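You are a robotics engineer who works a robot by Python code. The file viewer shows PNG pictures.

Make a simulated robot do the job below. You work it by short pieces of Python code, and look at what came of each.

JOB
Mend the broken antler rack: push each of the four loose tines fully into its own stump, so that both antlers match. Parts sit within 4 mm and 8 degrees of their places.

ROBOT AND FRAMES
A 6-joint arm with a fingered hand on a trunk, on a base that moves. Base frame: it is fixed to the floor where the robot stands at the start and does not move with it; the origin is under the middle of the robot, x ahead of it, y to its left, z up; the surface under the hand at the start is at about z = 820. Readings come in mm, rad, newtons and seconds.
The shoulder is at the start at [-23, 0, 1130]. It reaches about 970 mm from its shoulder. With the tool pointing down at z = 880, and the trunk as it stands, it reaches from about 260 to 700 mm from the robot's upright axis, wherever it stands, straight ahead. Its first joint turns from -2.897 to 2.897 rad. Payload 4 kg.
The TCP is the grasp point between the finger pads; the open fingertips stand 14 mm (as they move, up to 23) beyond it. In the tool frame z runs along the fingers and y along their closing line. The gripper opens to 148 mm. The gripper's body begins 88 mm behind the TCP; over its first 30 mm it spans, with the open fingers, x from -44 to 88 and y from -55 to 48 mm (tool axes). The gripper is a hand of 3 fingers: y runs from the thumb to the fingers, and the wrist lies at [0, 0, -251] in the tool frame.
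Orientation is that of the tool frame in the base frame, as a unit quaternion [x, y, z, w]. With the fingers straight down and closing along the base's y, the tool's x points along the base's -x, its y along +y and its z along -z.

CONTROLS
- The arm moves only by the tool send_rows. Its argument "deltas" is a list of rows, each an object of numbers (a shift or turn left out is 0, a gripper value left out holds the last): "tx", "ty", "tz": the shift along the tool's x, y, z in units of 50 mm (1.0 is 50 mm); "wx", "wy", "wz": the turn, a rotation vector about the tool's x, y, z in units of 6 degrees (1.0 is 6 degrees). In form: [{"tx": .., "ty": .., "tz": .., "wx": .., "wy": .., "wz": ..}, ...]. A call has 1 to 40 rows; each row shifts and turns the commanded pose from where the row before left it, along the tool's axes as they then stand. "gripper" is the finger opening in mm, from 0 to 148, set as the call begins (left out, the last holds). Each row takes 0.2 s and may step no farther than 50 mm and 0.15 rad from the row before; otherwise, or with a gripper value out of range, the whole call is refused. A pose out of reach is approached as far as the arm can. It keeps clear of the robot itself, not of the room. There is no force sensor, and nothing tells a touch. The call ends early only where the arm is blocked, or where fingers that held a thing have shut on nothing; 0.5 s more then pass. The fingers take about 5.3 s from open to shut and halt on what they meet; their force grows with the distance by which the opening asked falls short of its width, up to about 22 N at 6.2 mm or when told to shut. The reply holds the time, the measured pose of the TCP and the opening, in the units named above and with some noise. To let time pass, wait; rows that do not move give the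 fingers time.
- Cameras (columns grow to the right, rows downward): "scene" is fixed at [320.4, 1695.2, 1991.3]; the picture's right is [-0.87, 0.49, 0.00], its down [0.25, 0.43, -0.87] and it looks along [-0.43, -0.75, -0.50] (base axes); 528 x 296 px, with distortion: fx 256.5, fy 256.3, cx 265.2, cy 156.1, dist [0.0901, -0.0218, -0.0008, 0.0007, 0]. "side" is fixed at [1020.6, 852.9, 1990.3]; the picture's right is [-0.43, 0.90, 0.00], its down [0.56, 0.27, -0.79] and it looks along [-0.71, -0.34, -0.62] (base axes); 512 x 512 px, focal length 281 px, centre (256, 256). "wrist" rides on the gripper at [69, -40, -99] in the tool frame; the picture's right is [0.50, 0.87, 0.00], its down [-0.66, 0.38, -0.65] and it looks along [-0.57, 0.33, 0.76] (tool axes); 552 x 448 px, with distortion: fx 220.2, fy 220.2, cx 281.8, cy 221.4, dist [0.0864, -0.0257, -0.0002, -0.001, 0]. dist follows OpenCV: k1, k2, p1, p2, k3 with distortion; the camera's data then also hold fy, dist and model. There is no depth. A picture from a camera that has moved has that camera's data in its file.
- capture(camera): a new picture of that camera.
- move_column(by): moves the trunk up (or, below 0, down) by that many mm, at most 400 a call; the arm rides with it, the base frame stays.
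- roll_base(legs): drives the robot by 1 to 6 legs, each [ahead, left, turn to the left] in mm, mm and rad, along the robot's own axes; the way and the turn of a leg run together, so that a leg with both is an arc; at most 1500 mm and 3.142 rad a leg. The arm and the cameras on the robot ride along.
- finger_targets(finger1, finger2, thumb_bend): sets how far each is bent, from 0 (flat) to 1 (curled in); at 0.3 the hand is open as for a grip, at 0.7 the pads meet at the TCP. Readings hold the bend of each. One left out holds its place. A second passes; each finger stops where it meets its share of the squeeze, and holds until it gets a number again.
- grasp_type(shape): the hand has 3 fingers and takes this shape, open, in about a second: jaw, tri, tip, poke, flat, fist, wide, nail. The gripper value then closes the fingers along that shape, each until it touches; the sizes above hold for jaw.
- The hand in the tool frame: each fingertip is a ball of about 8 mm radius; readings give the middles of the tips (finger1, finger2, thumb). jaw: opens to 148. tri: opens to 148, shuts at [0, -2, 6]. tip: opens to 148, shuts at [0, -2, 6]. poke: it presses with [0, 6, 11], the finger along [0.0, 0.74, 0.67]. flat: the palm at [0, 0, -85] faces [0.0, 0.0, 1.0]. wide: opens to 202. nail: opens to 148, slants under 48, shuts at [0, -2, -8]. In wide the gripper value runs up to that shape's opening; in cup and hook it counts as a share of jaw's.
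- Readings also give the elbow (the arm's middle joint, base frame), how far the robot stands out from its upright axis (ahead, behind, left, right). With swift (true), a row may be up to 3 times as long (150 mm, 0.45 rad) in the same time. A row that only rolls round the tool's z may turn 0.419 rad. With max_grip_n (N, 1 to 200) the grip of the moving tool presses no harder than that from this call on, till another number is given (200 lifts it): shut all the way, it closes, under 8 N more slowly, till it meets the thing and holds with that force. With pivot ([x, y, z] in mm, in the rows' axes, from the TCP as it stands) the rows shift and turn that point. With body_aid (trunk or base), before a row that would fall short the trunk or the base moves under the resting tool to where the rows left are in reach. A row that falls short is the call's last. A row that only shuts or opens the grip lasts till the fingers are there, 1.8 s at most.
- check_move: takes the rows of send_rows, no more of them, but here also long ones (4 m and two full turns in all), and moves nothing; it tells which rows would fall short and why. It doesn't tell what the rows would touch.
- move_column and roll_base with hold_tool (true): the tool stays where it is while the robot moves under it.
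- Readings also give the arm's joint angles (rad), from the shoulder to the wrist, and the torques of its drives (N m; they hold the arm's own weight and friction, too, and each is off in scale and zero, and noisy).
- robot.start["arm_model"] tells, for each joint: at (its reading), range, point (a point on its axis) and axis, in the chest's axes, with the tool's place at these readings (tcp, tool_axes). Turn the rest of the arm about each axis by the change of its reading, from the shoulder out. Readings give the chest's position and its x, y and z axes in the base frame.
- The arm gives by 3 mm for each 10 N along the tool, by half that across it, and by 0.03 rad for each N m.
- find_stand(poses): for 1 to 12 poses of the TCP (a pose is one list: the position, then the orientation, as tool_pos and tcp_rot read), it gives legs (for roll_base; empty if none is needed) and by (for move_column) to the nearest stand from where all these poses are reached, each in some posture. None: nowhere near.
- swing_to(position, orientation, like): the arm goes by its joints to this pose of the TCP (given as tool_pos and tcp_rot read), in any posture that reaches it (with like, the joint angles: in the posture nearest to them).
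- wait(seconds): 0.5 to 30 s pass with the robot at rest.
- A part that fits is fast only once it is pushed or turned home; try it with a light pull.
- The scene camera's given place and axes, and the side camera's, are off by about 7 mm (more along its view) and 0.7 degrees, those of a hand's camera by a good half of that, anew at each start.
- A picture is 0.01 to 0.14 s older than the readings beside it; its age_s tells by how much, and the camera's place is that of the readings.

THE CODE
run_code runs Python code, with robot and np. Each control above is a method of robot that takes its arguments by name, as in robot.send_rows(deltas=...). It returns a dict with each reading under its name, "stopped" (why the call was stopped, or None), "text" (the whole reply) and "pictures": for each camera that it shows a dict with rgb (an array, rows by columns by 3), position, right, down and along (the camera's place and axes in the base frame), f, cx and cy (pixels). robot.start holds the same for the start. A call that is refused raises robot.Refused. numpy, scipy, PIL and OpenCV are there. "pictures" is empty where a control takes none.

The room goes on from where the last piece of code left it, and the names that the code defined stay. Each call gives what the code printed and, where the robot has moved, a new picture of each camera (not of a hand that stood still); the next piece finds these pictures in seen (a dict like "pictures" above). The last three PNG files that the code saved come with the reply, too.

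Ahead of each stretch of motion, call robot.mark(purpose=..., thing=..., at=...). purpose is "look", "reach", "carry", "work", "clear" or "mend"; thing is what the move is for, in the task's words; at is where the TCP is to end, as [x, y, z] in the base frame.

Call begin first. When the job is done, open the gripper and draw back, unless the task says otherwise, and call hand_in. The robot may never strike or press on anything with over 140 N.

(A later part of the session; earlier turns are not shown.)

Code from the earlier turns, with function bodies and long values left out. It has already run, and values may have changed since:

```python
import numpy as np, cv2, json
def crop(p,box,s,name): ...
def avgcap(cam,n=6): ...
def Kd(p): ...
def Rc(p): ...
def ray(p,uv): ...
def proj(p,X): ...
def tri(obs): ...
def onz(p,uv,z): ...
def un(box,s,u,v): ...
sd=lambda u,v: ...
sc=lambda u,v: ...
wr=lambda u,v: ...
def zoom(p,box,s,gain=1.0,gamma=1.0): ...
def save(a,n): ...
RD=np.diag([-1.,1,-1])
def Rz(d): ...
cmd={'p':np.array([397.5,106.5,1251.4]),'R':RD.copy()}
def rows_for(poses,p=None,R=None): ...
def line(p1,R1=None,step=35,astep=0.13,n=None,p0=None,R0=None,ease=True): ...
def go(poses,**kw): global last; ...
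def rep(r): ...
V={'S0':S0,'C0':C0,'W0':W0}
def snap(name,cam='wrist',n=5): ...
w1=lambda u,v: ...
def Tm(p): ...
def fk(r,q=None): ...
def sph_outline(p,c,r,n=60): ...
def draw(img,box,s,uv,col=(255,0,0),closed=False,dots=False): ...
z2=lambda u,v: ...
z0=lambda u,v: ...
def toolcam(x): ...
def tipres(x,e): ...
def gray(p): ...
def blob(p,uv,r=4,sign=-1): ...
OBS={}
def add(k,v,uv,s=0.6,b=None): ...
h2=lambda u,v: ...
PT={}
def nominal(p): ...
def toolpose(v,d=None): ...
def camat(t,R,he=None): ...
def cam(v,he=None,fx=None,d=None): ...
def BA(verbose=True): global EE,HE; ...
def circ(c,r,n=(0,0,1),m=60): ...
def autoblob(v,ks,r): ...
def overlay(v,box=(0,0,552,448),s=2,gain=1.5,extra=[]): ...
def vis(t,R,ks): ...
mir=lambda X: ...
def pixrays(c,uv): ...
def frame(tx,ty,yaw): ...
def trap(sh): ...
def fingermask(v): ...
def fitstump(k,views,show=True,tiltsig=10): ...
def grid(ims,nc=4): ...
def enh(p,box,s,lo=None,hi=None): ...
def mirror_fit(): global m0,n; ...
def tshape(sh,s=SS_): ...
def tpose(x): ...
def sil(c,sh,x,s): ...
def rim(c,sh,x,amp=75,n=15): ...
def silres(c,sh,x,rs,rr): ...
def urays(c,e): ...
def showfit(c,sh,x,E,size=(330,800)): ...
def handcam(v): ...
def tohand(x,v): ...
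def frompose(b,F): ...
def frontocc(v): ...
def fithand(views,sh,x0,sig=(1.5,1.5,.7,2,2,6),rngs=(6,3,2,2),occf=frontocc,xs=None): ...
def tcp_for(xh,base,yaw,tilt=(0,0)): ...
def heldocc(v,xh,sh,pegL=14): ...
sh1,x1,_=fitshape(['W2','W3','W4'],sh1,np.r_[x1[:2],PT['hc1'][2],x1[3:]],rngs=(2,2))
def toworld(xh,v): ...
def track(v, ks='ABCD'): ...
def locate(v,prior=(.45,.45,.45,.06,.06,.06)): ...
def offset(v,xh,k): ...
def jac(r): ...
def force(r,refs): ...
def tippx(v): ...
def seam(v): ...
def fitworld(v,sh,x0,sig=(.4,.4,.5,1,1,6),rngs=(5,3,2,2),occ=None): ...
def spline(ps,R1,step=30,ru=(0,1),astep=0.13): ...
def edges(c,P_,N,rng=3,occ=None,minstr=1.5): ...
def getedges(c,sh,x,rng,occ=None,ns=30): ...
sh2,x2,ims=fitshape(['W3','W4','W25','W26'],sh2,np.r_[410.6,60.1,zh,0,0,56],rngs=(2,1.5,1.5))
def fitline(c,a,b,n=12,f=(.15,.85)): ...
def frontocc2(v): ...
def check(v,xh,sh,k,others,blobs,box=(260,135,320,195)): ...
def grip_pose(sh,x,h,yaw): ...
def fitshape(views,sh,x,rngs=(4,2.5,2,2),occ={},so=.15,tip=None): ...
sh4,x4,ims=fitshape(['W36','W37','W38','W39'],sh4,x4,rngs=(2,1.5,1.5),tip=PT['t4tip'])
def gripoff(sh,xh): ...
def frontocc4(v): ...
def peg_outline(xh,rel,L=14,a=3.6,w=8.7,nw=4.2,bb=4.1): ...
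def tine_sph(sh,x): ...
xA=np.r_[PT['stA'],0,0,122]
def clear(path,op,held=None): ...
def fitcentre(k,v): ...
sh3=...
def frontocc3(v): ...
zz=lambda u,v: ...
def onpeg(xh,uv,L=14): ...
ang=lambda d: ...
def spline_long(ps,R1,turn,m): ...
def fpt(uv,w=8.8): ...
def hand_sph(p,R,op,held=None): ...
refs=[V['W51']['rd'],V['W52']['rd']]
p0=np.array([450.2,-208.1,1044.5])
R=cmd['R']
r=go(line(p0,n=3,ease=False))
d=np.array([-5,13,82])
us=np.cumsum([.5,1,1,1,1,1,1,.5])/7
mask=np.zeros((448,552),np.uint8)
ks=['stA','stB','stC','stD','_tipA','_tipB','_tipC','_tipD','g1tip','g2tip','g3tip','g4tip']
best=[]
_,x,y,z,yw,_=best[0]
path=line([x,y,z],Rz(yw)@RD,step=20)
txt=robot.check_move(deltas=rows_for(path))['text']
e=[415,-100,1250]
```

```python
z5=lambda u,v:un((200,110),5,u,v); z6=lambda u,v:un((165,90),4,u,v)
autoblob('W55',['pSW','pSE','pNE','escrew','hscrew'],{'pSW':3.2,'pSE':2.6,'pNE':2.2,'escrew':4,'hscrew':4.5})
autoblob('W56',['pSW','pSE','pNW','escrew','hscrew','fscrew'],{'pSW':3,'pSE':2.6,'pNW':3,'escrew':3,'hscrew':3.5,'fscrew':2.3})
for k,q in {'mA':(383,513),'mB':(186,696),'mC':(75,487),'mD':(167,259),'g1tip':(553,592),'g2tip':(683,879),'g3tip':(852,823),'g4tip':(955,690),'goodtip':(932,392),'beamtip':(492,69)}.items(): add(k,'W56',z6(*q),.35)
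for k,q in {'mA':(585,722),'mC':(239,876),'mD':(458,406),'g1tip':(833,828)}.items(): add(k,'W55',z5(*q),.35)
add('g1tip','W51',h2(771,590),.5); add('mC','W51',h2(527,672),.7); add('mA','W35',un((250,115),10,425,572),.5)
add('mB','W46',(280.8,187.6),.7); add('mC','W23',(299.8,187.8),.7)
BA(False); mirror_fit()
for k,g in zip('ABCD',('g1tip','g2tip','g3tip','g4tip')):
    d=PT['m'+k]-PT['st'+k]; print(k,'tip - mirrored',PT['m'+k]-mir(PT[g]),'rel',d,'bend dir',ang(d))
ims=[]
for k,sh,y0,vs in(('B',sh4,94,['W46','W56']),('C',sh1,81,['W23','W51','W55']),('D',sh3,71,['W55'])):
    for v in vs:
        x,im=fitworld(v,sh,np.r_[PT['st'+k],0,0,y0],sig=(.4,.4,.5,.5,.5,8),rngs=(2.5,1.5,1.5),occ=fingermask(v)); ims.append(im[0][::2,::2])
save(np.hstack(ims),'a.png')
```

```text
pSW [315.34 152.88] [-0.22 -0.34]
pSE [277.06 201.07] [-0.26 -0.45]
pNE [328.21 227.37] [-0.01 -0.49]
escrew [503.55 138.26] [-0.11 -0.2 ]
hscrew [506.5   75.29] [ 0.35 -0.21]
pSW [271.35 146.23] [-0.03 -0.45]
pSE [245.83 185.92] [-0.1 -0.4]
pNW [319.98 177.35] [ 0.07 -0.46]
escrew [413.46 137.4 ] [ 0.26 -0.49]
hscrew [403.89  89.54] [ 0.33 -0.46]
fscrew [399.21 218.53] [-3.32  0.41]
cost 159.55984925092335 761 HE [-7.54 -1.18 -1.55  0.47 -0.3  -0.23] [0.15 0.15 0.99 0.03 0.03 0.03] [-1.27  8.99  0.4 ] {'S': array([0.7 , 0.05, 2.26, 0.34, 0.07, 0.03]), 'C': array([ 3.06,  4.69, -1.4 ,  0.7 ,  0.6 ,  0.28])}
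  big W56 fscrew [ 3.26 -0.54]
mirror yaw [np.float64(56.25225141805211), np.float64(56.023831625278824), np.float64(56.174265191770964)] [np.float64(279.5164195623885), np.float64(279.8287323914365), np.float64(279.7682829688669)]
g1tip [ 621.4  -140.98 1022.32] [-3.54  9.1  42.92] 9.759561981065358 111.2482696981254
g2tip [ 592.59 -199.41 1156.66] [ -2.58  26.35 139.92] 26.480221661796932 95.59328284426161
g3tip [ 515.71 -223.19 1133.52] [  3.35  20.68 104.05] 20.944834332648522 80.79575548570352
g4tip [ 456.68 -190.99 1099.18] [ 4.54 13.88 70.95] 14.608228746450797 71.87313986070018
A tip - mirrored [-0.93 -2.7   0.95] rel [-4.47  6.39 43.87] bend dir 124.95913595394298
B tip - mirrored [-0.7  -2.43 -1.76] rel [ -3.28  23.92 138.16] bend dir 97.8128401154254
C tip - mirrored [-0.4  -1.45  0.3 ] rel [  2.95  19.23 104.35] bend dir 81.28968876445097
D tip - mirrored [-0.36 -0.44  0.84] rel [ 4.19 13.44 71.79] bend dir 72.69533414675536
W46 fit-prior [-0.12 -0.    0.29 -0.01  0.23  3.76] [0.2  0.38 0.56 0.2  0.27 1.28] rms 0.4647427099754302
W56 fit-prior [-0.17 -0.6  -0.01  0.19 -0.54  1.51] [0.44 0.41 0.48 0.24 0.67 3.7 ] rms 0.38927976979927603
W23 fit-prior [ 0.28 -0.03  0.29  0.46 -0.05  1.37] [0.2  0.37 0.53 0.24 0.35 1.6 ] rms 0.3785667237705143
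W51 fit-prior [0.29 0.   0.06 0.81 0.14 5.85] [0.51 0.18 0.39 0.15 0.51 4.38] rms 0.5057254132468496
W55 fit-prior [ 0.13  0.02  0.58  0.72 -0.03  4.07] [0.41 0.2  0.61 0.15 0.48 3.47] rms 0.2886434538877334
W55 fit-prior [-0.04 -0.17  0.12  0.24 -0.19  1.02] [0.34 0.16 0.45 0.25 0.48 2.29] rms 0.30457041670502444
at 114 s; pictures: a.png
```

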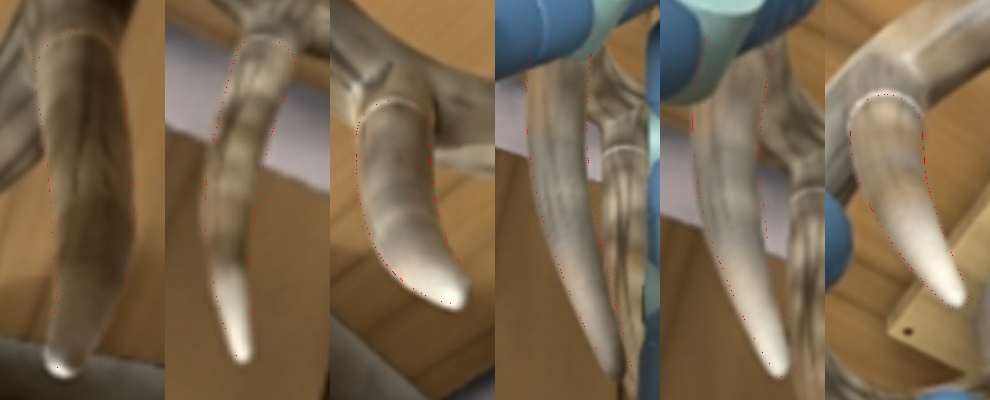

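```python
for v,(uv,s) in OBS['g1tip'].items(): print(v,proj(cam(v),mir(PT['mA']))-uv)
c=cam('W35'); th=np.radians(np.linspace(168-60,168+60,721)); zs=np.linspace(12,-12,400)
rr=np.where(zs>0,8.7-.07*zs,9.9+.05*-zs)
Xg=PT['stA']+np.stack([np.outer(rr,np.cos(th)),np.outer(rr,np.sin(th)),np.outer(zs,np.ones_like(th))],-1)
uv=proj(c,Xg.reshape(-1,3)).reshape(400,721,2).astype(np.float32)
im=cv2.remap(c['rgbf'].astype(np.float32),uv[...,0],uv[...,1],cv2.INTER_CUBIC); im=np.ascontiguousarray((np.clip((im-30)/110,0,1)*255).astype(np.uint8))
for i in range(0,721,60): cv2.line(im,(i,0),(i,12),(255,0,0),1)
save(im,'a.png')
```

```text
W7 [0.87 1.95]
W8 [1.38 1.15]
W56 [0.8 1.4]
W55 [1.17 0.75]
W51 [1.06 1.47]
at 114 s; pictures: a.png
```

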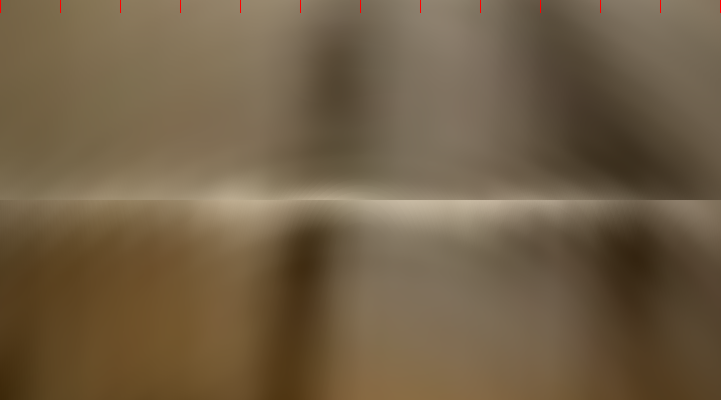

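Request:
hand_in()

```text
Handed in.
```

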